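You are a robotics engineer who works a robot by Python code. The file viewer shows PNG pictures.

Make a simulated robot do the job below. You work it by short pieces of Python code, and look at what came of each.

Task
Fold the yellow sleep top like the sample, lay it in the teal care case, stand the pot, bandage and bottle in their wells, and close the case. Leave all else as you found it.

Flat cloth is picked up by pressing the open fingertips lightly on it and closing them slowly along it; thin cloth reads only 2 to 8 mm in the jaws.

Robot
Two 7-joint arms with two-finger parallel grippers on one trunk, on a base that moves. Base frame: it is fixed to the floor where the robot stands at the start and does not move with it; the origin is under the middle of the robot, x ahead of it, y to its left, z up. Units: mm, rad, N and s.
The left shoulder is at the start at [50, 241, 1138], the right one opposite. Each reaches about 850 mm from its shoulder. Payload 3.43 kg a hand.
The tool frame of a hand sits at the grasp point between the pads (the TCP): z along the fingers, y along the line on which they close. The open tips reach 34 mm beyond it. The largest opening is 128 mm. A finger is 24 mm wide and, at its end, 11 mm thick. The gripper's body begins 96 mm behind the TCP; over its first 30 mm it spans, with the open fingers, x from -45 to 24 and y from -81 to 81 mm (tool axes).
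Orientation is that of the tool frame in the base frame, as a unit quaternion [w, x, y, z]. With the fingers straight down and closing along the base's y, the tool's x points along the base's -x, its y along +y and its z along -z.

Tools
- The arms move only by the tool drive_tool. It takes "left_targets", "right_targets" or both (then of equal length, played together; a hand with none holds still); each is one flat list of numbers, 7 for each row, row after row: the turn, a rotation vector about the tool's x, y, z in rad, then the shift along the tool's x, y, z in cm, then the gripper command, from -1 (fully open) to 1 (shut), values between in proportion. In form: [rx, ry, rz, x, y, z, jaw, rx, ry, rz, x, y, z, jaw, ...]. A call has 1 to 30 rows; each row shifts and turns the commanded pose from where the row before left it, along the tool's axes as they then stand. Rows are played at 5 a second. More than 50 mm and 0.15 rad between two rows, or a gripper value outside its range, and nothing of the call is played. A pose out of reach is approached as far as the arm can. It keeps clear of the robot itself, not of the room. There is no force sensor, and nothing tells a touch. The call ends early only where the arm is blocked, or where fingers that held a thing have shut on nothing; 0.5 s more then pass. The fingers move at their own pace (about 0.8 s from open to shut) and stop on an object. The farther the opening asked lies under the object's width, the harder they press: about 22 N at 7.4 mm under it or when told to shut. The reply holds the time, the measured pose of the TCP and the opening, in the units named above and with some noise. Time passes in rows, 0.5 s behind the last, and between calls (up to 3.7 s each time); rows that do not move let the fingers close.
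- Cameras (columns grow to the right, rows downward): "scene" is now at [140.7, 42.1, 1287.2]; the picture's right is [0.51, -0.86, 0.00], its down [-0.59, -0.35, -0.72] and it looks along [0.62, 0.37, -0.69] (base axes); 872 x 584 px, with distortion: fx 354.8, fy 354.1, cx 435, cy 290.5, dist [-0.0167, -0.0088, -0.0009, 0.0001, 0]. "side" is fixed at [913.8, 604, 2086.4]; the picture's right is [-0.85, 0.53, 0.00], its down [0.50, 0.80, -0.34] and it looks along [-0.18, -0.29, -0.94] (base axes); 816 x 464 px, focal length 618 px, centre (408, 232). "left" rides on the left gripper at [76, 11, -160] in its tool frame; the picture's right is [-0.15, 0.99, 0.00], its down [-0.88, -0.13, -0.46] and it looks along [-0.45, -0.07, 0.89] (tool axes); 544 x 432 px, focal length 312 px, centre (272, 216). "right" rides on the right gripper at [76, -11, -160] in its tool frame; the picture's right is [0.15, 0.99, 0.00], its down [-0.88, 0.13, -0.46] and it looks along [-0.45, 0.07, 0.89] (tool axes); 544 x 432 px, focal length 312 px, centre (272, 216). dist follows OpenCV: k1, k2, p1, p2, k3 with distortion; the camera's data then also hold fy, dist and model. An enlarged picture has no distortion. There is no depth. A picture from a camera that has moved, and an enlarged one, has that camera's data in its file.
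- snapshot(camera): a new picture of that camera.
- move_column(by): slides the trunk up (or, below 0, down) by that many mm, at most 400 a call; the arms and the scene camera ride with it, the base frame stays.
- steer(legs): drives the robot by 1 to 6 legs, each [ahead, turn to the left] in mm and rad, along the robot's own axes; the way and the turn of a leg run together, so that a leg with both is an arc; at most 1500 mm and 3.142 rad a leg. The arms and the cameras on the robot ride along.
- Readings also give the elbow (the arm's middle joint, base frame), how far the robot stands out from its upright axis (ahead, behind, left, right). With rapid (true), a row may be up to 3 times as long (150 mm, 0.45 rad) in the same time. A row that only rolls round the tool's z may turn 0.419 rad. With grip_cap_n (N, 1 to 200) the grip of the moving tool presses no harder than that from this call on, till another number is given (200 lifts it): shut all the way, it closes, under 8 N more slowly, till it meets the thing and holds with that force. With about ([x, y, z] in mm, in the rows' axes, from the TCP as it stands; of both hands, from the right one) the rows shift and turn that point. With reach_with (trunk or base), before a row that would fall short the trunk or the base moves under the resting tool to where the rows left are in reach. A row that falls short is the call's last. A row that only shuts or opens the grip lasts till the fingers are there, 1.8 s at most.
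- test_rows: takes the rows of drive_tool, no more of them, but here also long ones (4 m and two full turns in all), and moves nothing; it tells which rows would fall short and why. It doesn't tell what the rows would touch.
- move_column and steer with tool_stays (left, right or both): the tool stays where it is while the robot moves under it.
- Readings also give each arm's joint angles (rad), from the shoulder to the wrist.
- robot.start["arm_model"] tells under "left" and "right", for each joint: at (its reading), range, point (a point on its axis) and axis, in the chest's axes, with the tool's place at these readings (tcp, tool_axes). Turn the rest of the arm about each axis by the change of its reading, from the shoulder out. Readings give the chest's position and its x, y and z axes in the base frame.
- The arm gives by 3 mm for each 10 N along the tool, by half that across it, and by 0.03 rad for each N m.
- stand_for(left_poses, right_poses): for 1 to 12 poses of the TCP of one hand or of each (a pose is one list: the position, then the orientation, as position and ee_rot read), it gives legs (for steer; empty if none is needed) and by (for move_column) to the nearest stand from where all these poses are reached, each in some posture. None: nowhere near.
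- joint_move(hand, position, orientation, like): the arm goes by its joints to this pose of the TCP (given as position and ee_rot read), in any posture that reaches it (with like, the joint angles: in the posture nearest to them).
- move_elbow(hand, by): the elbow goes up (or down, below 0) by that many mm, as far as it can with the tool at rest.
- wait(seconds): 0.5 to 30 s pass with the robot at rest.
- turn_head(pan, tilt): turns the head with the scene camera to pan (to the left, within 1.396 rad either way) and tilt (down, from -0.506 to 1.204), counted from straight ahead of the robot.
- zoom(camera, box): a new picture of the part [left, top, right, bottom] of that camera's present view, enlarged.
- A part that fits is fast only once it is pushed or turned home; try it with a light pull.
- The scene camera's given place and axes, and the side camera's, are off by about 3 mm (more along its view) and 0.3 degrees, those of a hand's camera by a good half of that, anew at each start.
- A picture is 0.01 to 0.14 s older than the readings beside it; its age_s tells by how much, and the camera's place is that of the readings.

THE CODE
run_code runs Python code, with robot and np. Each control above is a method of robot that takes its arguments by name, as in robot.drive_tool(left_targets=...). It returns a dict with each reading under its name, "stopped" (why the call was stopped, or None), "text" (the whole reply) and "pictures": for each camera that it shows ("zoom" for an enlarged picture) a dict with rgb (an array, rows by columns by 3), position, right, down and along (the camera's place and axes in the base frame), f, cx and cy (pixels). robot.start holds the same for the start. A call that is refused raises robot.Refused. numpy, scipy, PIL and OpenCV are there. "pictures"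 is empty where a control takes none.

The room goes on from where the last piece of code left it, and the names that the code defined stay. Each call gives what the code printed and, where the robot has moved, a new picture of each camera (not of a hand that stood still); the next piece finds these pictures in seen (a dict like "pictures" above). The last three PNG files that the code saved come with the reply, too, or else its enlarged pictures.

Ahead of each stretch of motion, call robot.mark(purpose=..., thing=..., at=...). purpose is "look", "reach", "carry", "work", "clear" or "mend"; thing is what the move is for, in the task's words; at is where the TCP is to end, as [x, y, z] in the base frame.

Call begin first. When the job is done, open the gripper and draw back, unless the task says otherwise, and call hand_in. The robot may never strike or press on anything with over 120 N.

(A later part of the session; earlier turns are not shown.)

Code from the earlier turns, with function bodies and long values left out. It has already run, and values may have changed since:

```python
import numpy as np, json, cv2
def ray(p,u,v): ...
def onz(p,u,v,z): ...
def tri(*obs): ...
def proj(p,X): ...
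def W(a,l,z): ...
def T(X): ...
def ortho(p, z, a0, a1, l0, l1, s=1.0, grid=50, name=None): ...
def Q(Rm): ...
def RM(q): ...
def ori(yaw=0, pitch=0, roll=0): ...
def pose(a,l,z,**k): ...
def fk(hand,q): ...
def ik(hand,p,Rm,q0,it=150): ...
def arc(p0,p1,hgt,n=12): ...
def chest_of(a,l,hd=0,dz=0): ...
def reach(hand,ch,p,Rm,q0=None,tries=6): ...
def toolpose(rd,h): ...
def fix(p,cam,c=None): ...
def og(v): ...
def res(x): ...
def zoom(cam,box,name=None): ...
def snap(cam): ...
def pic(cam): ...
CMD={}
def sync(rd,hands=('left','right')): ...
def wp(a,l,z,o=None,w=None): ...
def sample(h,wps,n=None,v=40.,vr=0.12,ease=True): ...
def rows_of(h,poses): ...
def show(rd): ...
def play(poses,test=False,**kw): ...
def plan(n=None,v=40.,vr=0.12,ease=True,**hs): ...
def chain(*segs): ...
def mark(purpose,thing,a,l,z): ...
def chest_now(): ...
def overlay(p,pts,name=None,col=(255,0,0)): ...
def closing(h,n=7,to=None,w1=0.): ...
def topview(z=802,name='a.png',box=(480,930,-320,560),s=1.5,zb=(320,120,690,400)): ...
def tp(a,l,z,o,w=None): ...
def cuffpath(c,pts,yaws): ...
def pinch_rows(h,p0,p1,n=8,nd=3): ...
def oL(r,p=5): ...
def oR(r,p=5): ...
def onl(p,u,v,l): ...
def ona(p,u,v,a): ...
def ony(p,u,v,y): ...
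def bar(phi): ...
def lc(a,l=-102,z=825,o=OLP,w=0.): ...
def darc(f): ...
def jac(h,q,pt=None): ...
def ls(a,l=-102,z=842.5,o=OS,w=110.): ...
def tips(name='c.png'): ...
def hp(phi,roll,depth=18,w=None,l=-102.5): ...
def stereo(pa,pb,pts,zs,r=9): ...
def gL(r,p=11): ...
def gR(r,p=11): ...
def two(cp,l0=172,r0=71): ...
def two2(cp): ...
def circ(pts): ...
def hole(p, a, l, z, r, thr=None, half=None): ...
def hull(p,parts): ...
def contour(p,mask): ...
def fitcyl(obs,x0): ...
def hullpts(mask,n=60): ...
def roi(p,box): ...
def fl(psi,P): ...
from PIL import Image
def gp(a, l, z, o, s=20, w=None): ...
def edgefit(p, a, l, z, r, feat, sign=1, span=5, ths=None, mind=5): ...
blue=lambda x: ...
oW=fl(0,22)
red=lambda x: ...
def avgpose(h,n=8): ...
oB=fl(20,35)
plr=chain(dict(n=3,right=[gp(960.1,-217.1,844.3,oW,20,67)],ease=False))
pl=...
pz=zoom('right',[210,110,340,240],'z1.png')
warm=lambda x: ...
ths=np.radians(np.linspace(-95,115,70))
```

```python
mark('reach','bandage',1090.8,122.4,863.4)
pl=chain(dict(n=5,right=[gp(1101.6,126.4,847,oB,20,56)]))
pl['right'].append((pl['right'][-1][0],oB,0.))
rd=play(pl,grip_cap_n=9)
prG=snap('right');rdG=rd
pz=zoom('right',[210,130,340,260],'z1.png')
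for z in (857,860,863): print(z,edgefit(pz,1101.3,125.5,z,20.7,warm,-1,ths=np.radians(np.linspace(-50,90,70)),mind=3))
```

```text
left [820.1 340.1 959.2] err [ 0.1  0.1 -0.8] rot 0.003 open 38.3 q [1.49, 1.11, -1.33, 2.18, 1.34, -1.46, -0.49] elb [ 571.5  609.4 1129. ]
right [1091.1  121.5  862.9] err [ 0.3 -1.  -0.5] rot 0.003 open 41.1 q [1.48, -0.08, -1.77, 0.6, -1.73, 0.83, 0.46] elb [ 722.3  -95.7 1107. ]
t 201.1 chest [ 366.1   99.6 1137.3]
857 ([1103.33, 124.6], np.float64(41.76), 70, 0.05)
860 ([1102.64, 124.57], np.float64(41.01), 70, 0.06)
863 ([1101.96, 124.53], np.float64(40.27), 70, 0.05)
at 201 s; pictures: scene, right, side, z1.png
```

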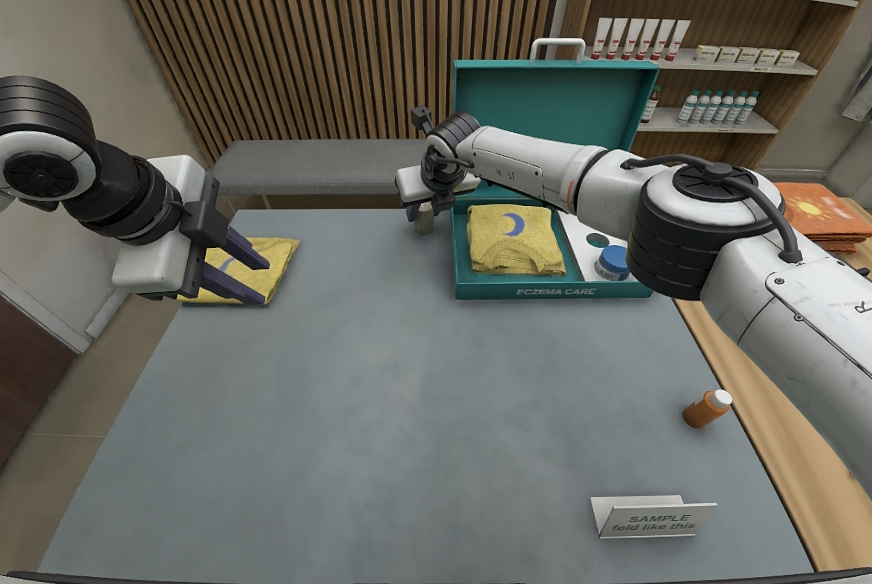

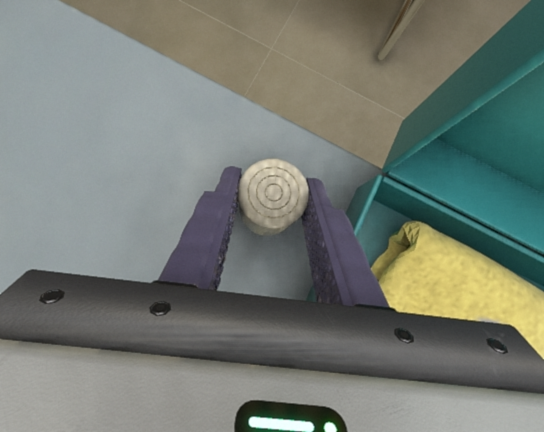

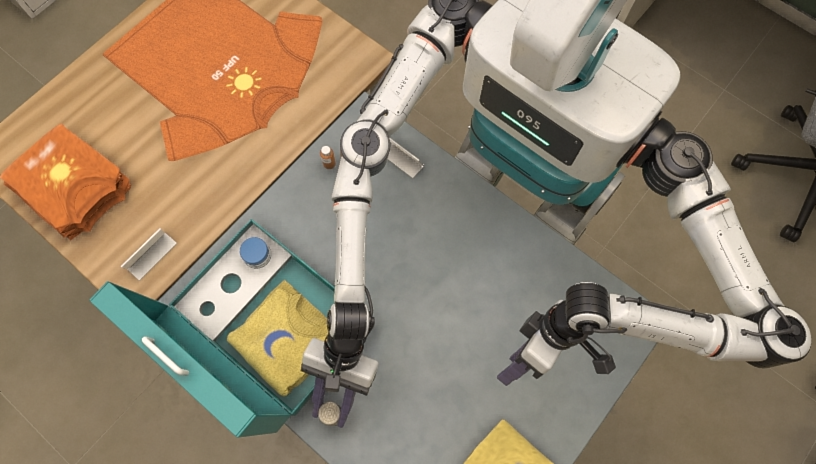

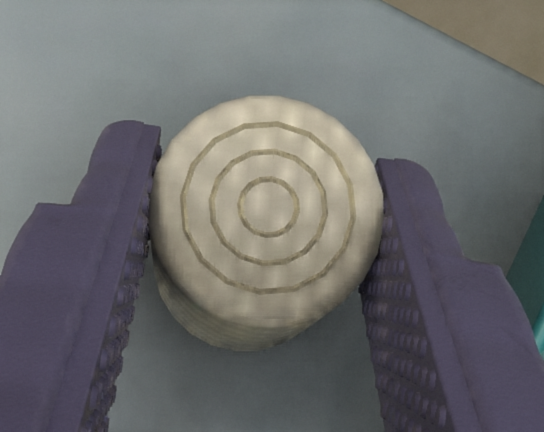

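```python
oW=fl(0,35)
mark('carry','bandage',1028.7,-215.8,867)
pl=plan(v=36,right=[gp(1099,124,895,oB,20,0),gp(1085,70,925,fl(17,35),20,0),gp(1048,-150,925,fl(3,35),20,0),gp(1040.3,-213,902,oW,20,0),gp(1040.2,-215.9,875,oW,20,0)])
for p,o,w in pl['right']: print(T(p+20*o[:,2]))
rd=play(pl)
pz=zoom('right',[210,130,340,260],'z1.png')
print(edgefit(pz,1041,-217,886,20.7,warm,-1,ths=np.radians(np.linspace(-60,60,70)),mind=2))
pzw=zoom('right',[200,20,360,180])
for z in (818,820,822): print(z,edgefit(pzw,1111,-217,z,16,red,1,mind=4))
pzd=zoom('side',[185,225,285,325],'z2.png')
pzs=zoom('scene',[550,195,670,285],'z3.png')
```

```text
[1100.4  126.3  868. ]
[1099.3  124.8  889.5]
[1096.6  115.   907.4]
[1088.8   85.3  922.5]
[1081.5   54.6  925. ]
[1074.9   22.5  925. ]
[1068.7  -12.   925. ]
[1062.9  -47.6  925. ]
[1057.6  -83.   925. ]
[1052.7 -116.9  925. ]
[1048.3 -148.2  925. ]
[1043.9 -181.   920.2]
[1040.9 -207.   909.1]
[1040.2 -214.5  895.1]
[1040.2 -215.9  875. ]
left [820.  340.  959.3] err [ 0.   0.  -0.7] rot 0.003 open 38.3 q [1.49, 1.11, -1.33, 2.18, 1.34, -1.46, -0.49] elb [ 571.5  609.4 1129. ]
right [1029.2 -217.   890.1] err [ 0.5 -1.1 -1.3] rot 0.004 open 41.1 q [1.67, 0.83, -1.9, 1.43, -1.9, 0.85, 0.78] elb [ 638.2 -357.5 1153. ]
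t 204.6 chest [ 366.1   99.6 1137.3]
([1041.12, -218.21], np.float64(41.27), 69, 0.07)
818 ([1112.74, -216.82], np.float64(32.44), 90, 0.06)
820 ([1111.86, -216.72], np.float64(32.18), 90, 0.07)
822 ([1110.96, -216.63], np.float64(31.93), 90, 0.06)
at 205 s; pictures: scene, right, side, z1.png, z2.png, z3.png
```

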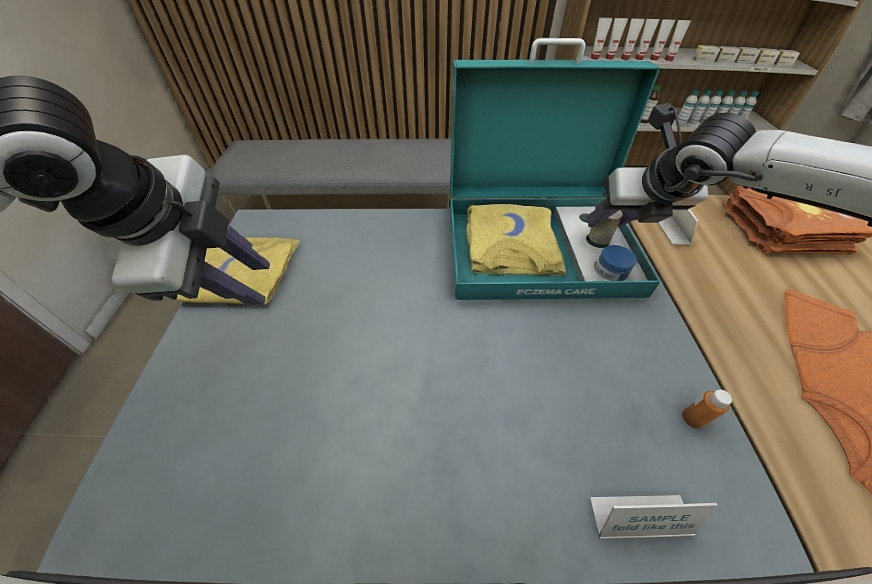

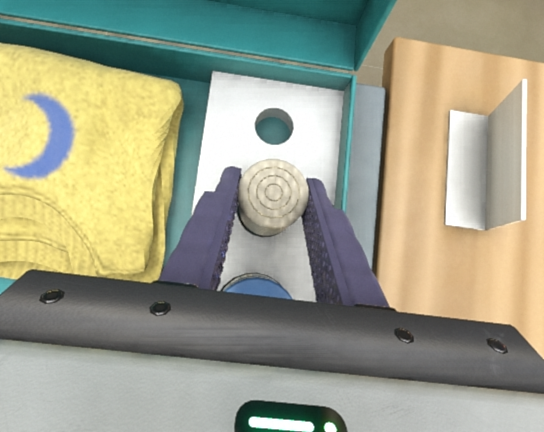

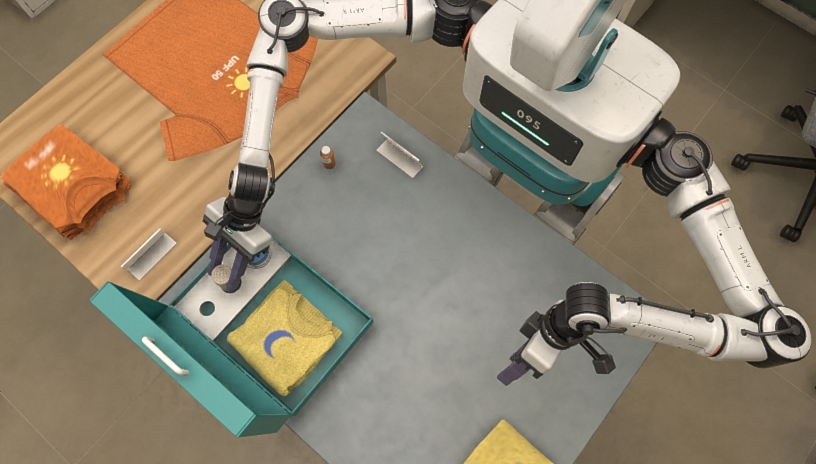

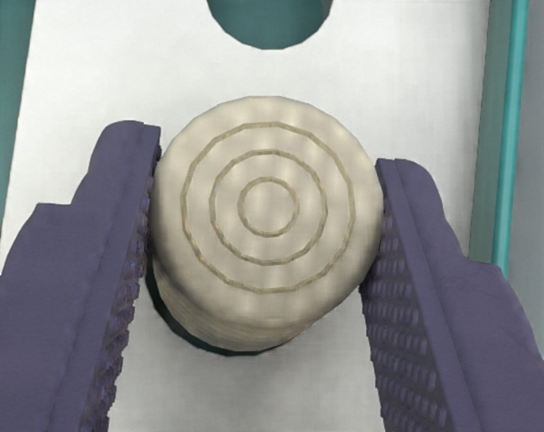

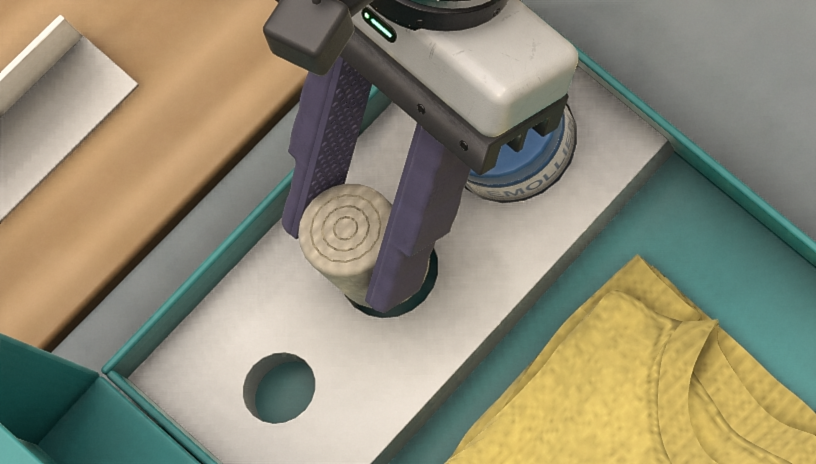

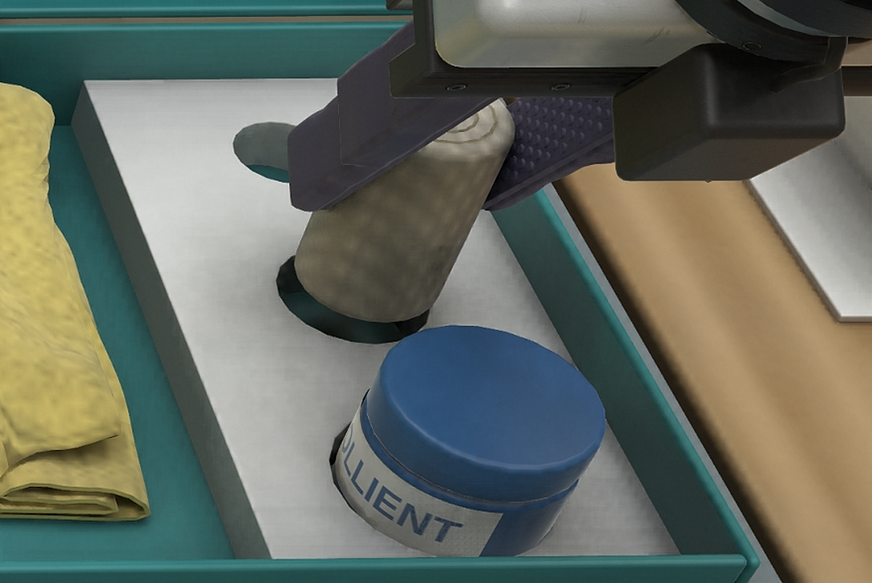

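```python
mark('carry','bandage',1029,-215.2,867.6)
pl=plan(n=7,right=[gp(1040.5,-215.1,871,oW,20,0),gp(1040.5,-215.1,851.2,oW,20,0)])
rd=play(pl)
pz=zoom('right',[210,130,340,260],'z1.png')
print(edgefit(pz,1041,-217,862,20.7,warm,-1,ths=np.radians(np.linspace(-60,60,70)),mind=2))
pzs=zoom('scene',[550,195,670,285],'z3.png')
```

```text
left [820.  340.  959.2] err [ 0.   0.  -0.8] rot 0.003 open 38.3 q [1.49, 1.11, -1.33, 2.18, 1.34, -1.46, -0.49] elb [ 571.5  609.4 1130. ]
right [1029.3 -216.2  866.6] err [ 0.3 -1.1 -1. ] rot 0.004 open 41.1 q [1.63, 0.82, -1.92, 1.41, -1.93, 0.8, 0.81] elb [ 641.4 -354.4 1145. ]
t 206.2 chest [ 366.1   99.6 1138.1]
([1041.48, -217.61], np.float64(41.33), 69, 0.07)
at 206 s; pictures: scene, right, side, z1.png, z3.png
```

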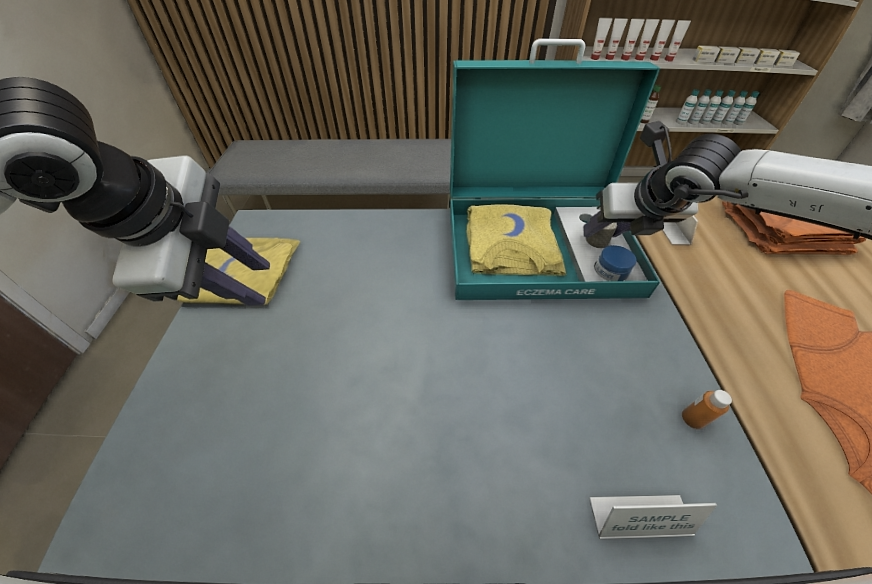

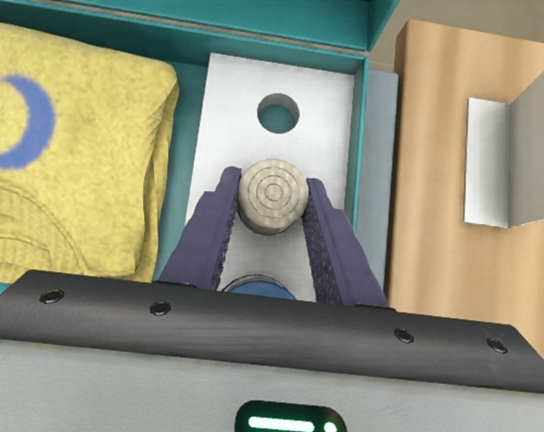

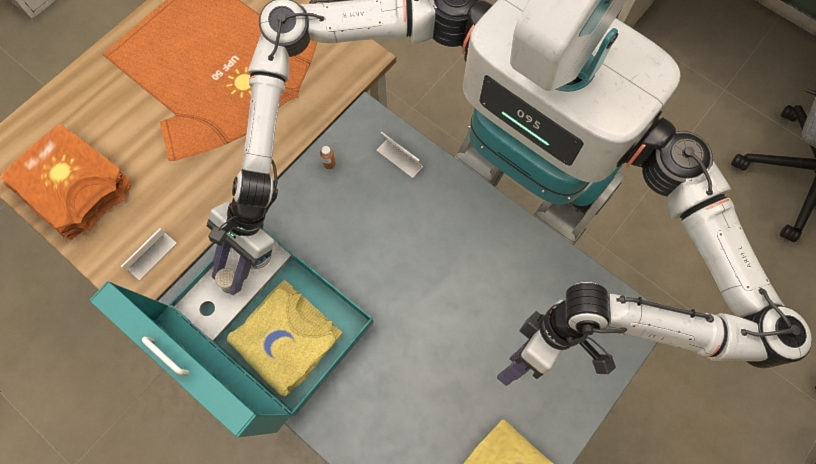

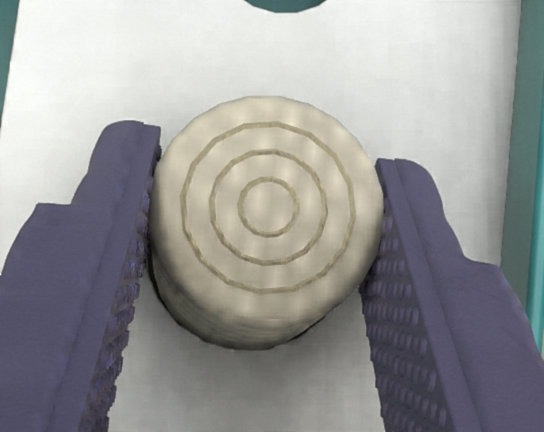

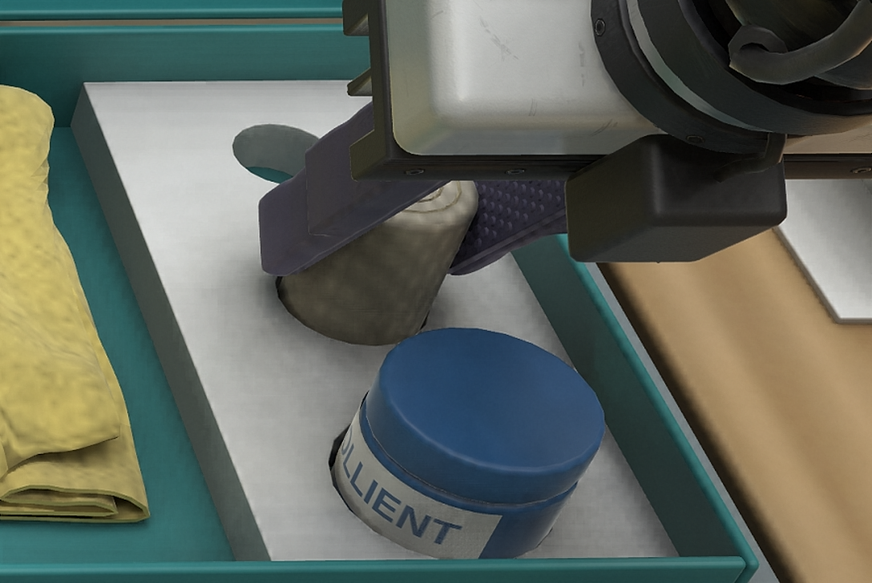

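```python
oT=fl(40,27)
mark('clear','bandage',1029,-215.2,905)
p0=CMD['right'][0].copy()
rd=play({'right':[(p0,oW,53.)]*3})
pl=plan(v=42,right=[gp(1036,-215.8,898,oW,20,53),gp(985,-220,925,fl(4,34),20,53),gp(780,-243,925,fl(30,29),20,53),gp(696,-253,900,oT,20,53)])
for p,o,w in pl['right'][:4]: print(T(p+20*o[:,2]))
if not rd['stopped'] and rd['right_opening']>50:
    mark('reach','bottle',689,-259,918)
    rd=play(pl)
    prA=snap('right')
    pz=zoom('right',[220,140,320,240],'z1.png')
```

```text
left [820.1 340.1 959.2] err [ 0.1  0.1 -0.8] rot 0.003 open 38.3 q [1.49, 1.11, -1.33, 2.18, 1.34, -1.46, -0.49] elb [ 571.5  609.4 1130. ]
right [1029.2 -216.2  866.5] err [ 0.2 -1.1 -1.1] rot 0.005 open 53.0 q [1.63, 0.82, -1.92, 1.41, -1.92, 0.8, 0.8] elb [ 641.1 -355.3 1144. ]
t 207.1 chest [ 366.1   99.6 1138.1]
[1039.4 -215.3  876.1]
[1035.4 -215.8  899.6]
[1009.1 -217.9  919.3]
[ 971.9 -221.2  925.1]
left [820.  340.2 959.1] err [-0.   0.2 -0.9] rot 0.003 open 38.3 q [1.49, 1.11, -1.33, 2.18, 1.34, -1.46, -0.49] elb [ 571.5  609.4 1129. ]
right [ 689.  -259.   916.2] err [-0.1 -0.1 -1.6] rot 0.005 open 53.0 q [1.91, 1.95, -1.87, 2.37, -1.52, 1.2, -0.28] elb [ 326.5 -437.2 1099. ]
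t 210.0 chest [ 366.1   99.6 1136.6]
at 210 s; pictures: scene, right, side, z1.png
```

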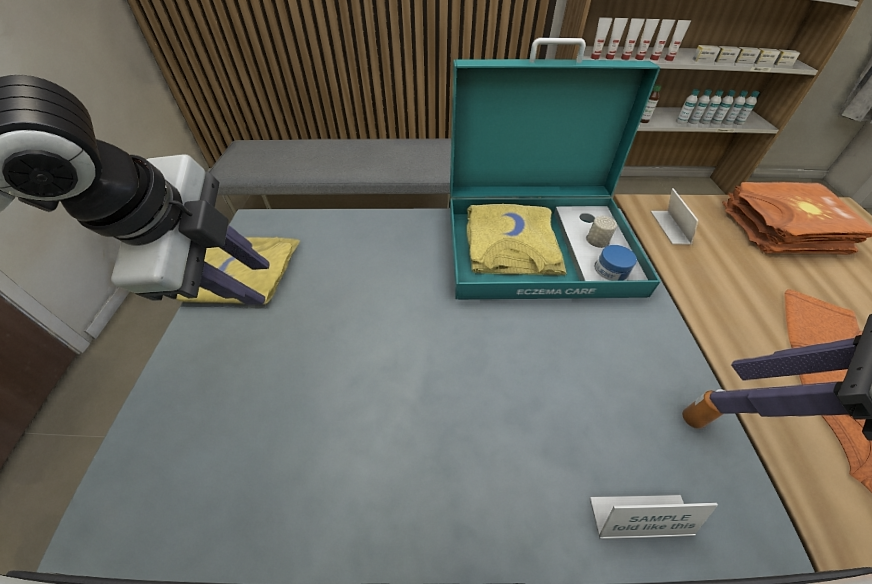

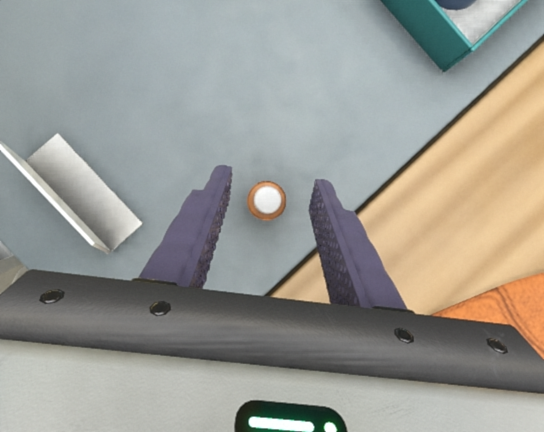

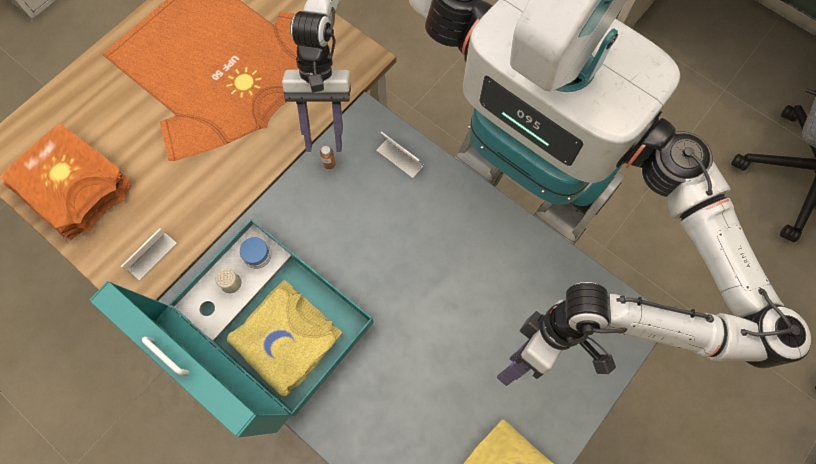

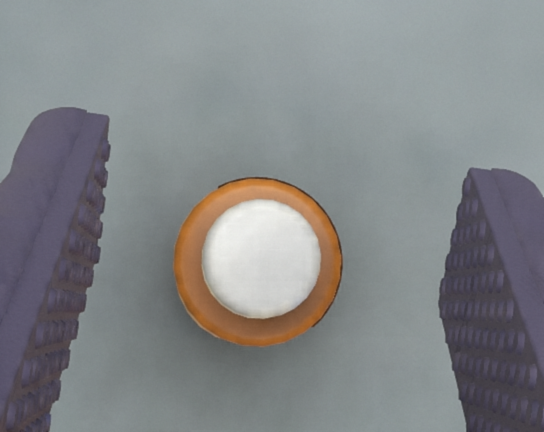

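```python
bl=lambda x:x[...,2]
print(edgefit(pz,696,-253,851,15,warm,-1,span=4,mind=5))
print(edgefit(pz,696,-253,865,9.7,bl,-1,span=4,mind=5))
print(T(pz['position']))
```

```text
([696.61, -253.22], np.float64(29.99), 90, 0.05)
([696.44, -253.2], np.float64(19.77), 90, 0.06)
[ 678.5 -253.3 1091.6]
at 210 s; pictures: none, as the robot has not moved
```

```python
mark('reach','bottle',688.6,-258.4,860.3)
pl=chain(dict(n=5,right=[gp(695.7,-252.5,842.5,oT,20,45)]))
pl['right'].append((pl['right'][-1][0],oT,0.))
rd=play(pl,grip_cap_n=10)
rdG=rd
pz=zoom('right',[222,145,322,245],'z1.png')
print(edgefit(pz,696,-253,851,15,warm,-1,span=4,mind=5))
print(edgefit(pz,696,-253,865,9.7,bl,-1,span=4,mind=5))
```

```text
left [820.  340.2 959.2] err [-0.   0.2 -0.8] rot 0.003 open 38.3 q [1.49, 1.11, -1.33, 2.18, 1.34, -1.46, -0.49] elb [ 571.5  609.4 1129. ]
right [ 689.  -258.9  858.9] err [ 0.3 -0.6 -1.4] rot 0.004 open 29.3 q [1.8, 1.92, -2.02, 2.34, -1.66, 1.0, -0.3] elb [ 329.3 -438.1 1108. ]
t 212.6 chest [ 366.1   99.6 1136.7]
([696.84, -253.82], np.float64(29.9), 88, 0.05)
([696.67, -253.65], np.float64(19.43), 89, 0.05)
at 213 s; pictures: scene, right, side, z1.png
```

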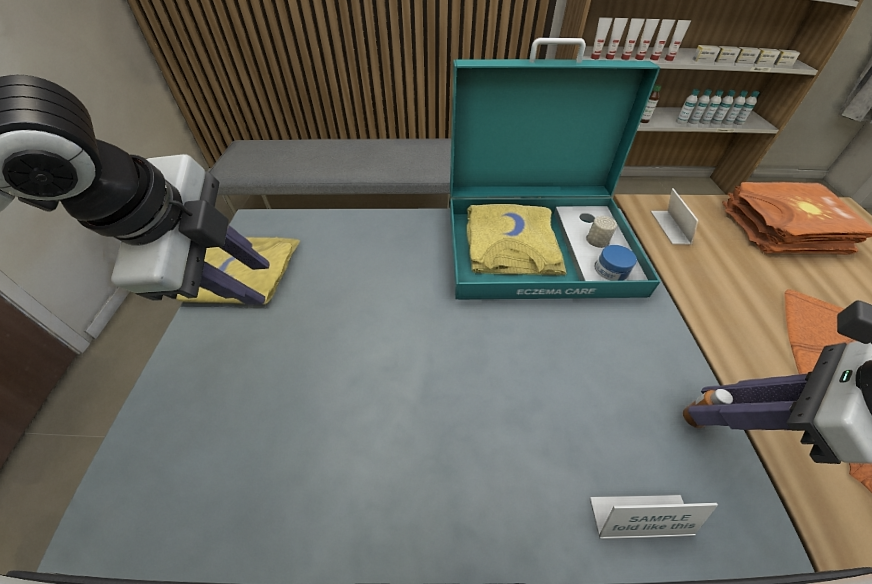

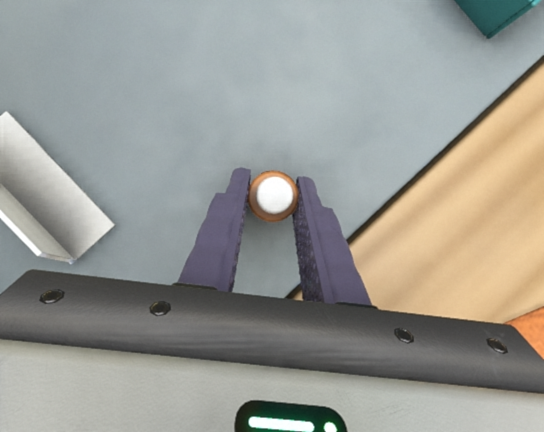

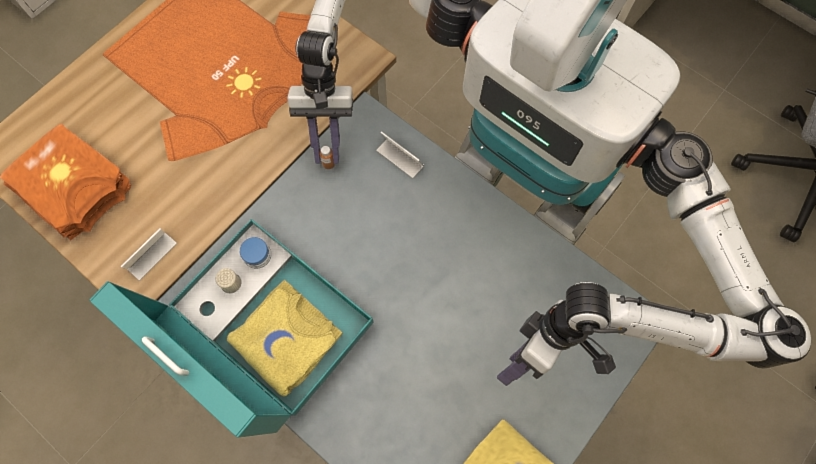

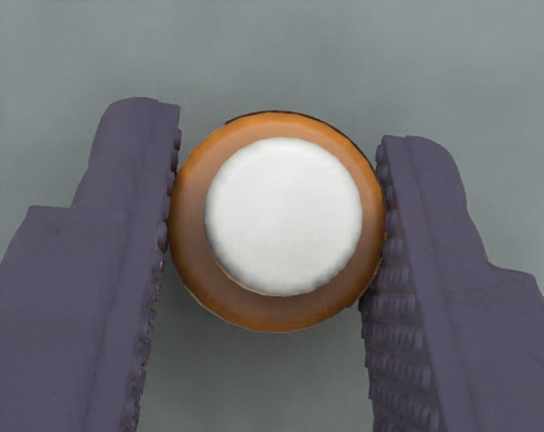

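```python
oW=fl(0,27)
mark('carry','bottle',1102,-214.8,867)
pl=plan(v=38,right=[gp(705,-251,885,oT,20,0),gp(790,-240,925,fl(30,27),20,0),gp(1000,-219,932,fl(5,27),20,0),gp(1085,-215.3,927,oW,20,0),gp(1109.5,-214.9,903,oW,20,0),gp(1111,-214.8,869.5,oW,20,0)])
for p,o,w in pl['right'][-9:]: print(T(p+20*o[:,2]))
play(pl,test=True)
```

```text
[ 919.9 -225.5  931.1]
[ 956.2 -222.2  931.7]
[ 991.4 -219.5  932. ]
[1025.9 -217.4  931.6]
[1058.8 -216.   929.9]
[1085.5 -215.3  926.9]
[1107.2 -214.9  909.6]
[1110.5 -214.8  889.3]
[1111.  -214.8  869.5]
TEST 17 every row is in reach
at 213 s; pictures: scene, side
```

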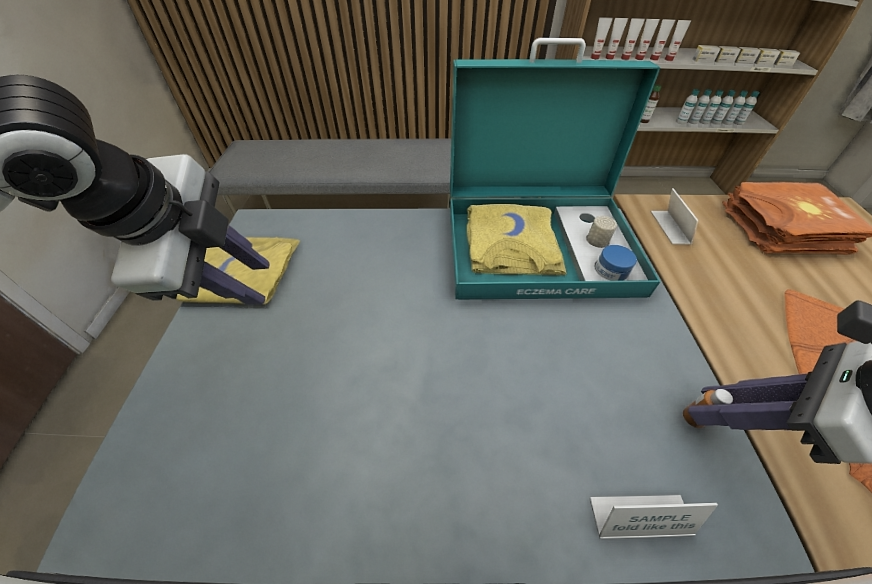

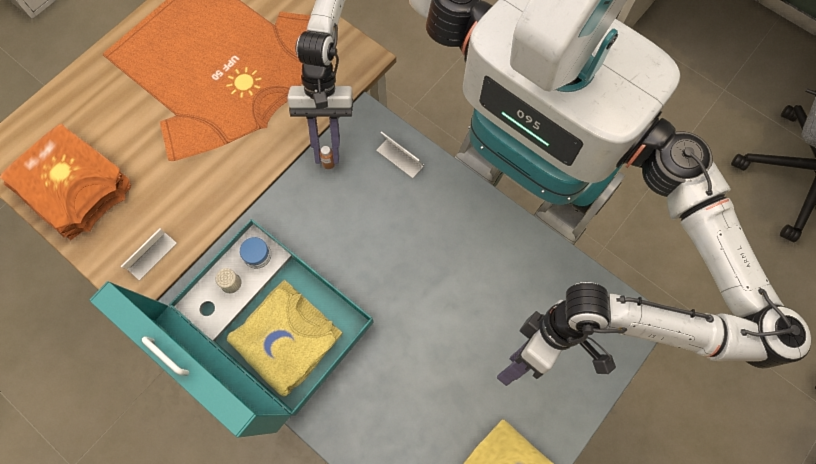

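```python
rd=play(pl)
pz=zoom('right',[222,145,322,245],'z1.png')
print(edgefit(pz,1111.5,-217,878,15,warm,-1,span=4,mind=5))
print(edgefit(pz,1111.5,-217,892,9.7,bl,-1,span=4,mind=5))
pzd=zoom('side',[165,255,255,345],'z2.png')
pzs=zoom('scene',[550,180,650,255],'z3.png')
```

```text
left [820.  340.  959.3] err [ 0.   0.  -0.7] rot 0.003 open 38.3 q [1.49, 1.11, -1.33, 2.18, 1.34, -1.46, -0.49] elb [ 571.5  609.4 1130. ]
right [1101.9 -216.1  885.8] err [-0.  -1.3 -1.5] rot 0.007 open 29.0 q [1.58, 0.48, -1.82, 0.73, -1.51, 0.96, 0.29] elb [ 700.2 -267.6 1137. ]
t 216.5 chest [ 366.    99.5 1138.1]
([1111.69, -217.32], np.float64(29.85), 83, 0.08)
([1111.57, -217.25], np.float64(19.46), 88, 0.06)
at 216 s; pictures: scene, right, side, z1.png, z2.png, z3.png
```

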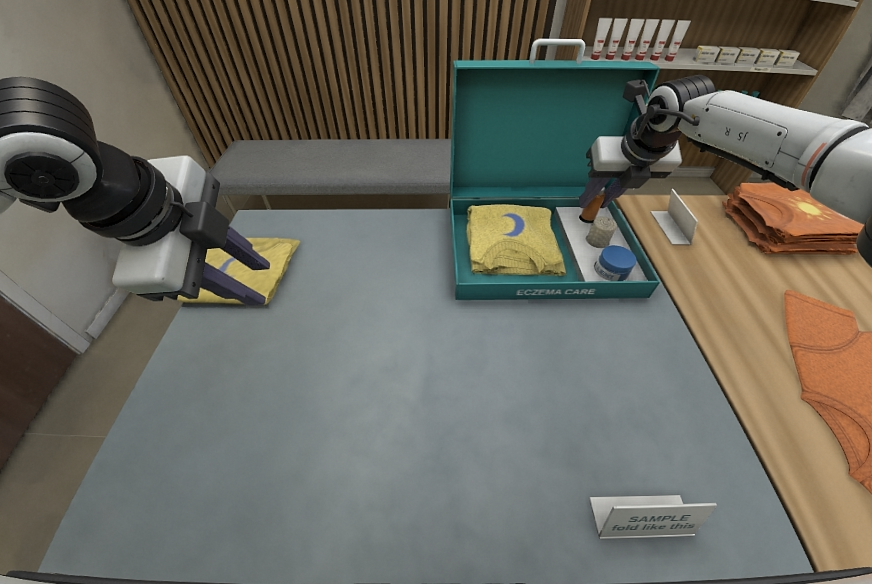

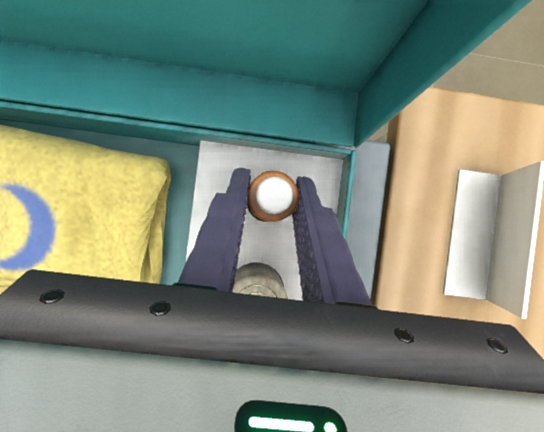

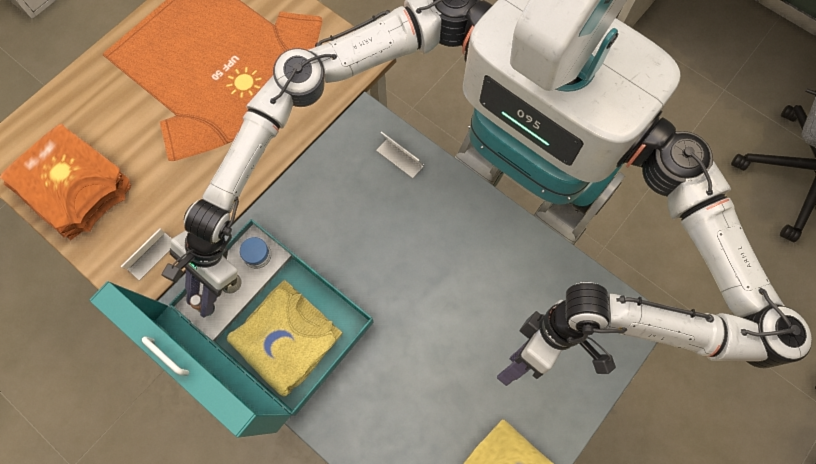

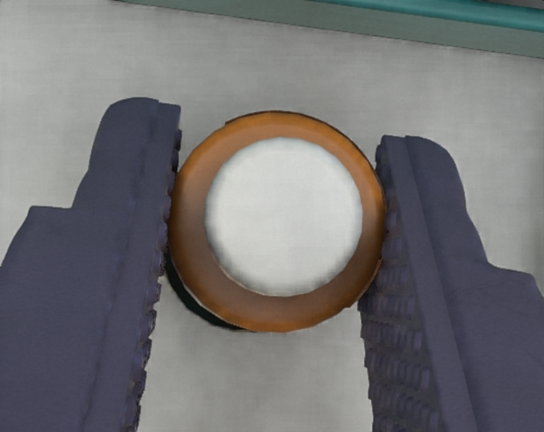

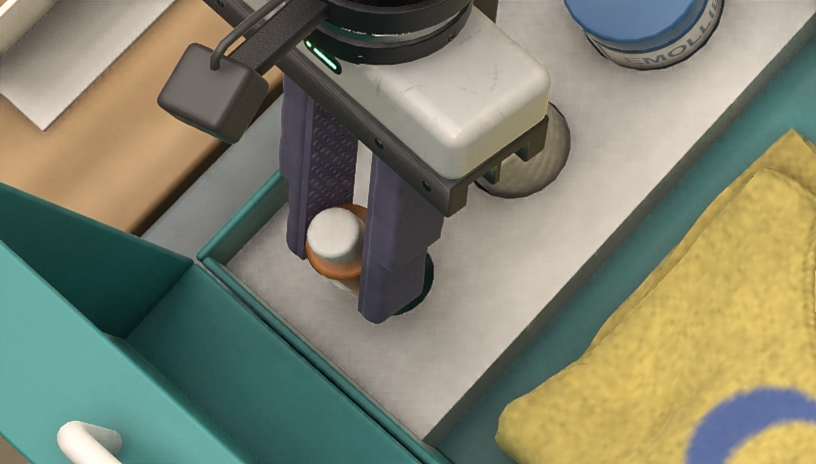

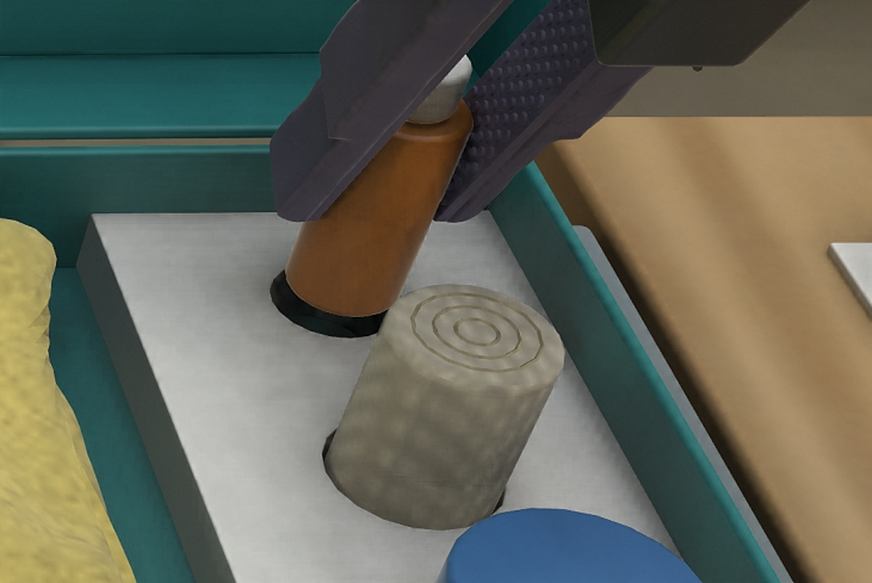

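```python
for u,v in [(166.5,275),(178,297),(197,314),(218,325)]:
    X=T(onz(pz,u,v,820.));print(X,np.hypot(X[0]-1111.75,X[1]+217.35))
from PIL import ImageDraw
im=Image.fromarray(pz['rgb']).resize((1088,864));d=ImageDraw.Draw(im)
t=np.linspace(0,2*np.pi,100)
uv=proj(pz,[W(1111.75+16.1*np.cos(q),-217.35+16.1*np.sin(q),820) for q in t])*2
d.line([tuple(x) for x in uv],fill=(255,0,0));im.save('z1.png')
```

```text
[1104.1 -202.6  820. ] 16.60859080951118
[1100.5 -205.1  820. ] 16.622428425598578
[1097.9 -208.9  820. ] 16.236570955223556
[1096.4 -212.9  820. ] 15.973919512614938
at 216 s; pictures: z1.png
```

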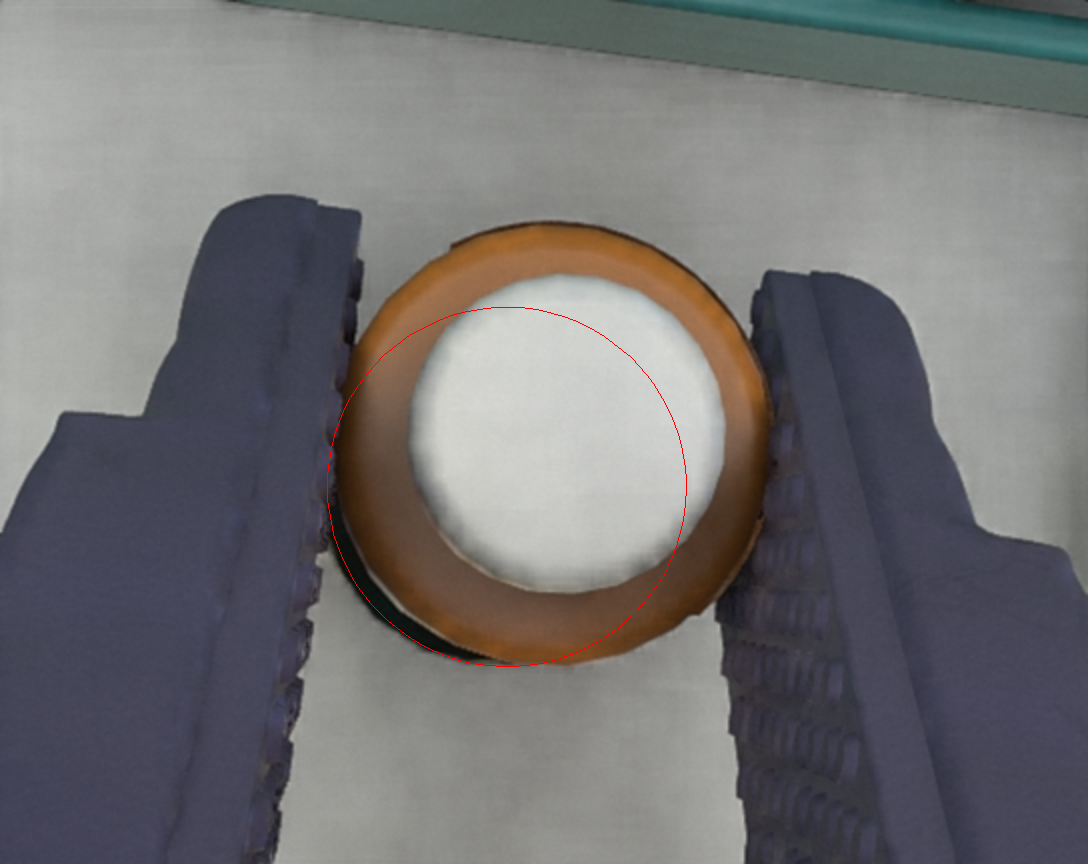

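```python
mark('carry','bottle',1102,-214.1,864)
pl=plan(n=7,right=[gp(1111.1,-214.1,866,oW,20,0),gp(1111.1,-214.1,846.3,oW,20,0)])
rd=play(pl)
pz=zoom('right',[222,145,322,245],'z1.png')
print(edgefit(pz,1111.5,-217,855,15,warm,-1,span=4,mind=5))
pzs=zoom('scene',[550,180,650,255],'z3.png')
```

```text
left [820.1 340.1 959.2] err [ 0.1  0.1 -0.8] rot 0.003 open 38.3 q [1.49, 1.11, -1.33, 2.18, 1.34, -1.46, -0.49] elb [ 571.5  609.4 1130. ]
right [1102.  -215.7  863.1] err [-0.  -1.6 -1. ] rot 0.007 open 29.0 q [1.54, 0.47, -1.82, 0.7, -1.51, 0.92, 0.28] elb [ 701.5 -263.8 1125. ]
t 218.1 chest [ 366.1   99.6 1138.1]
([1111.74, -217.14], np.float64(29.88), 83, 0.06)
at 218 s; pictures: scene, right, side, z1.png, z3.png
```

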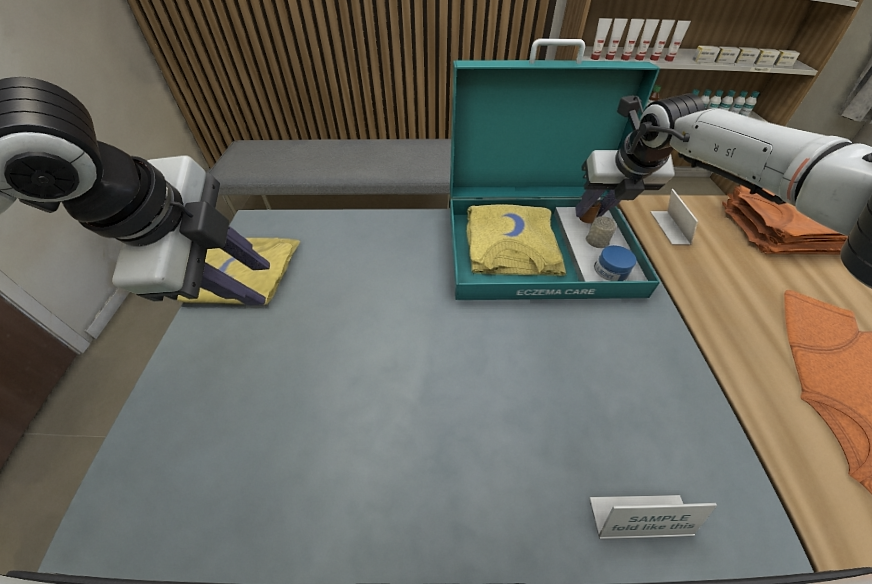

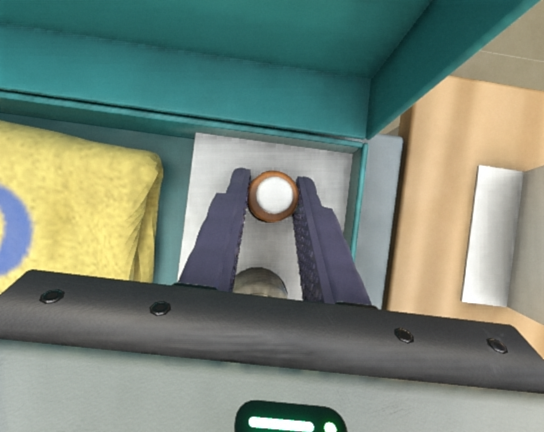

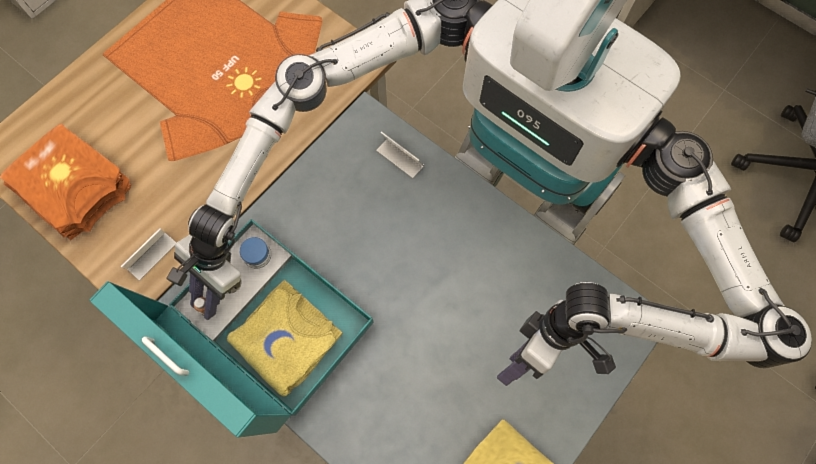

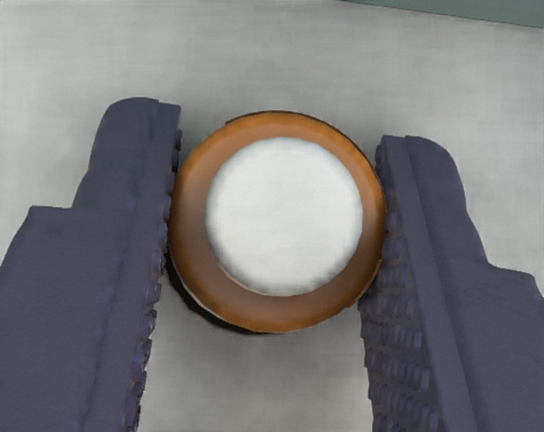

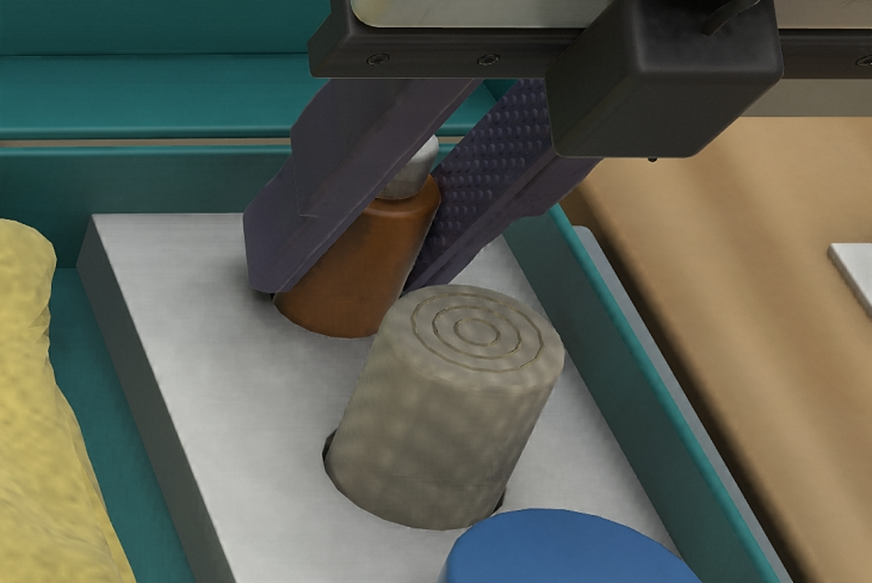

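```python
hs=zoom('scene',[505,20,610,90],'z1.png')
hd=zoom('side',[115,315,215,395],'z2.png')
HA=1153.
print(bar(96))
for p,n in ((hs,'z1.png'),(hd,'z2.png')):
    im=Image.fromarray(p['rgb']);d=ImageDraw.Draw(im)
    a,z=bar(96)
    uv=proj(p,[W(a,l,z) for l in (-62,-102,-142)])
    d.line([tuple(x) for x in uv],fill=(255,0,0))
    for x in uv: d.ellipse([x[0]-3,x[1]-3,x[0]+3,x[1]+3],outline=(255,0,0))
    im.save(n)
```

```text
(np.float64(1205.0908557377968), np.float64(1108.9842210812121))
at 218 s; pictures: z1.png, z2.png
```

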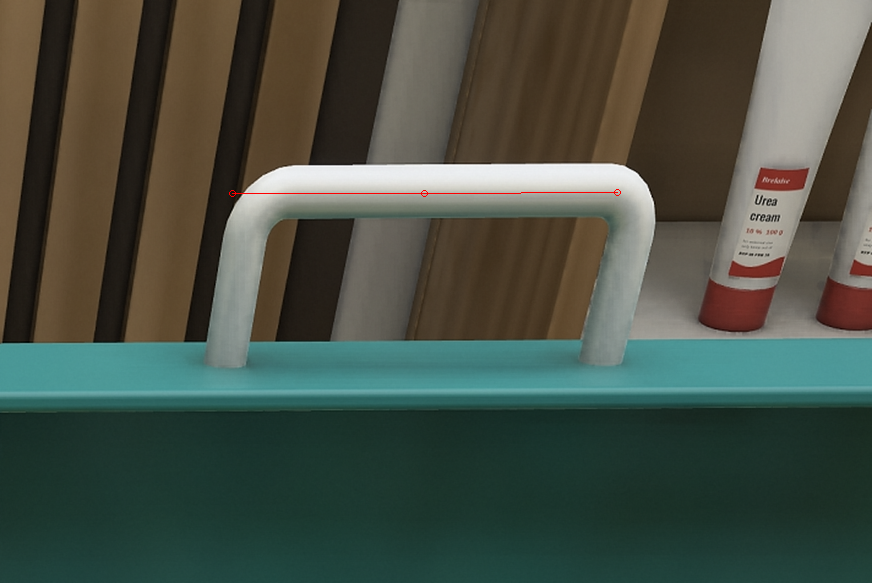

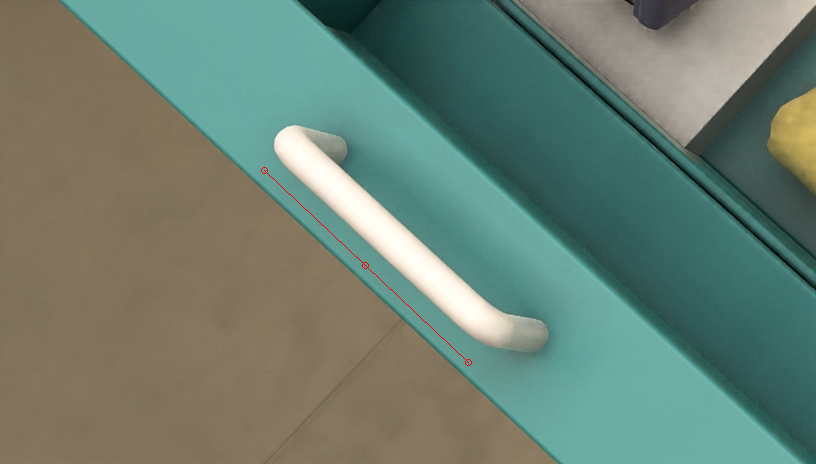

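```python
X,e=tri((hs,440,191),(hd,391,236));print(T(X),e)
X,e=tri((hs,632,192),(hd,291,143));print(T(X),e)
X,e=tri((hs,248,194),(hd,492,330));print(T(X),e)
h1=zoom('side',[140,270,200,330],'z1.png')
h2=zoom('side',[255,380,325,445],'z2.png')
h3=zoom('scene',[435,175,495,215],'z3.png')
```

```text
[1194.9 -101.7 1111.8] [0.3, 0.3]
[1195.1 -141.2 1111.5] [0.3, 0.3]
[1194.9  -62.7 1111.5] [0.2, 0.2]
at 218 s; pictures: z1.png, z2.png, z3.png
```

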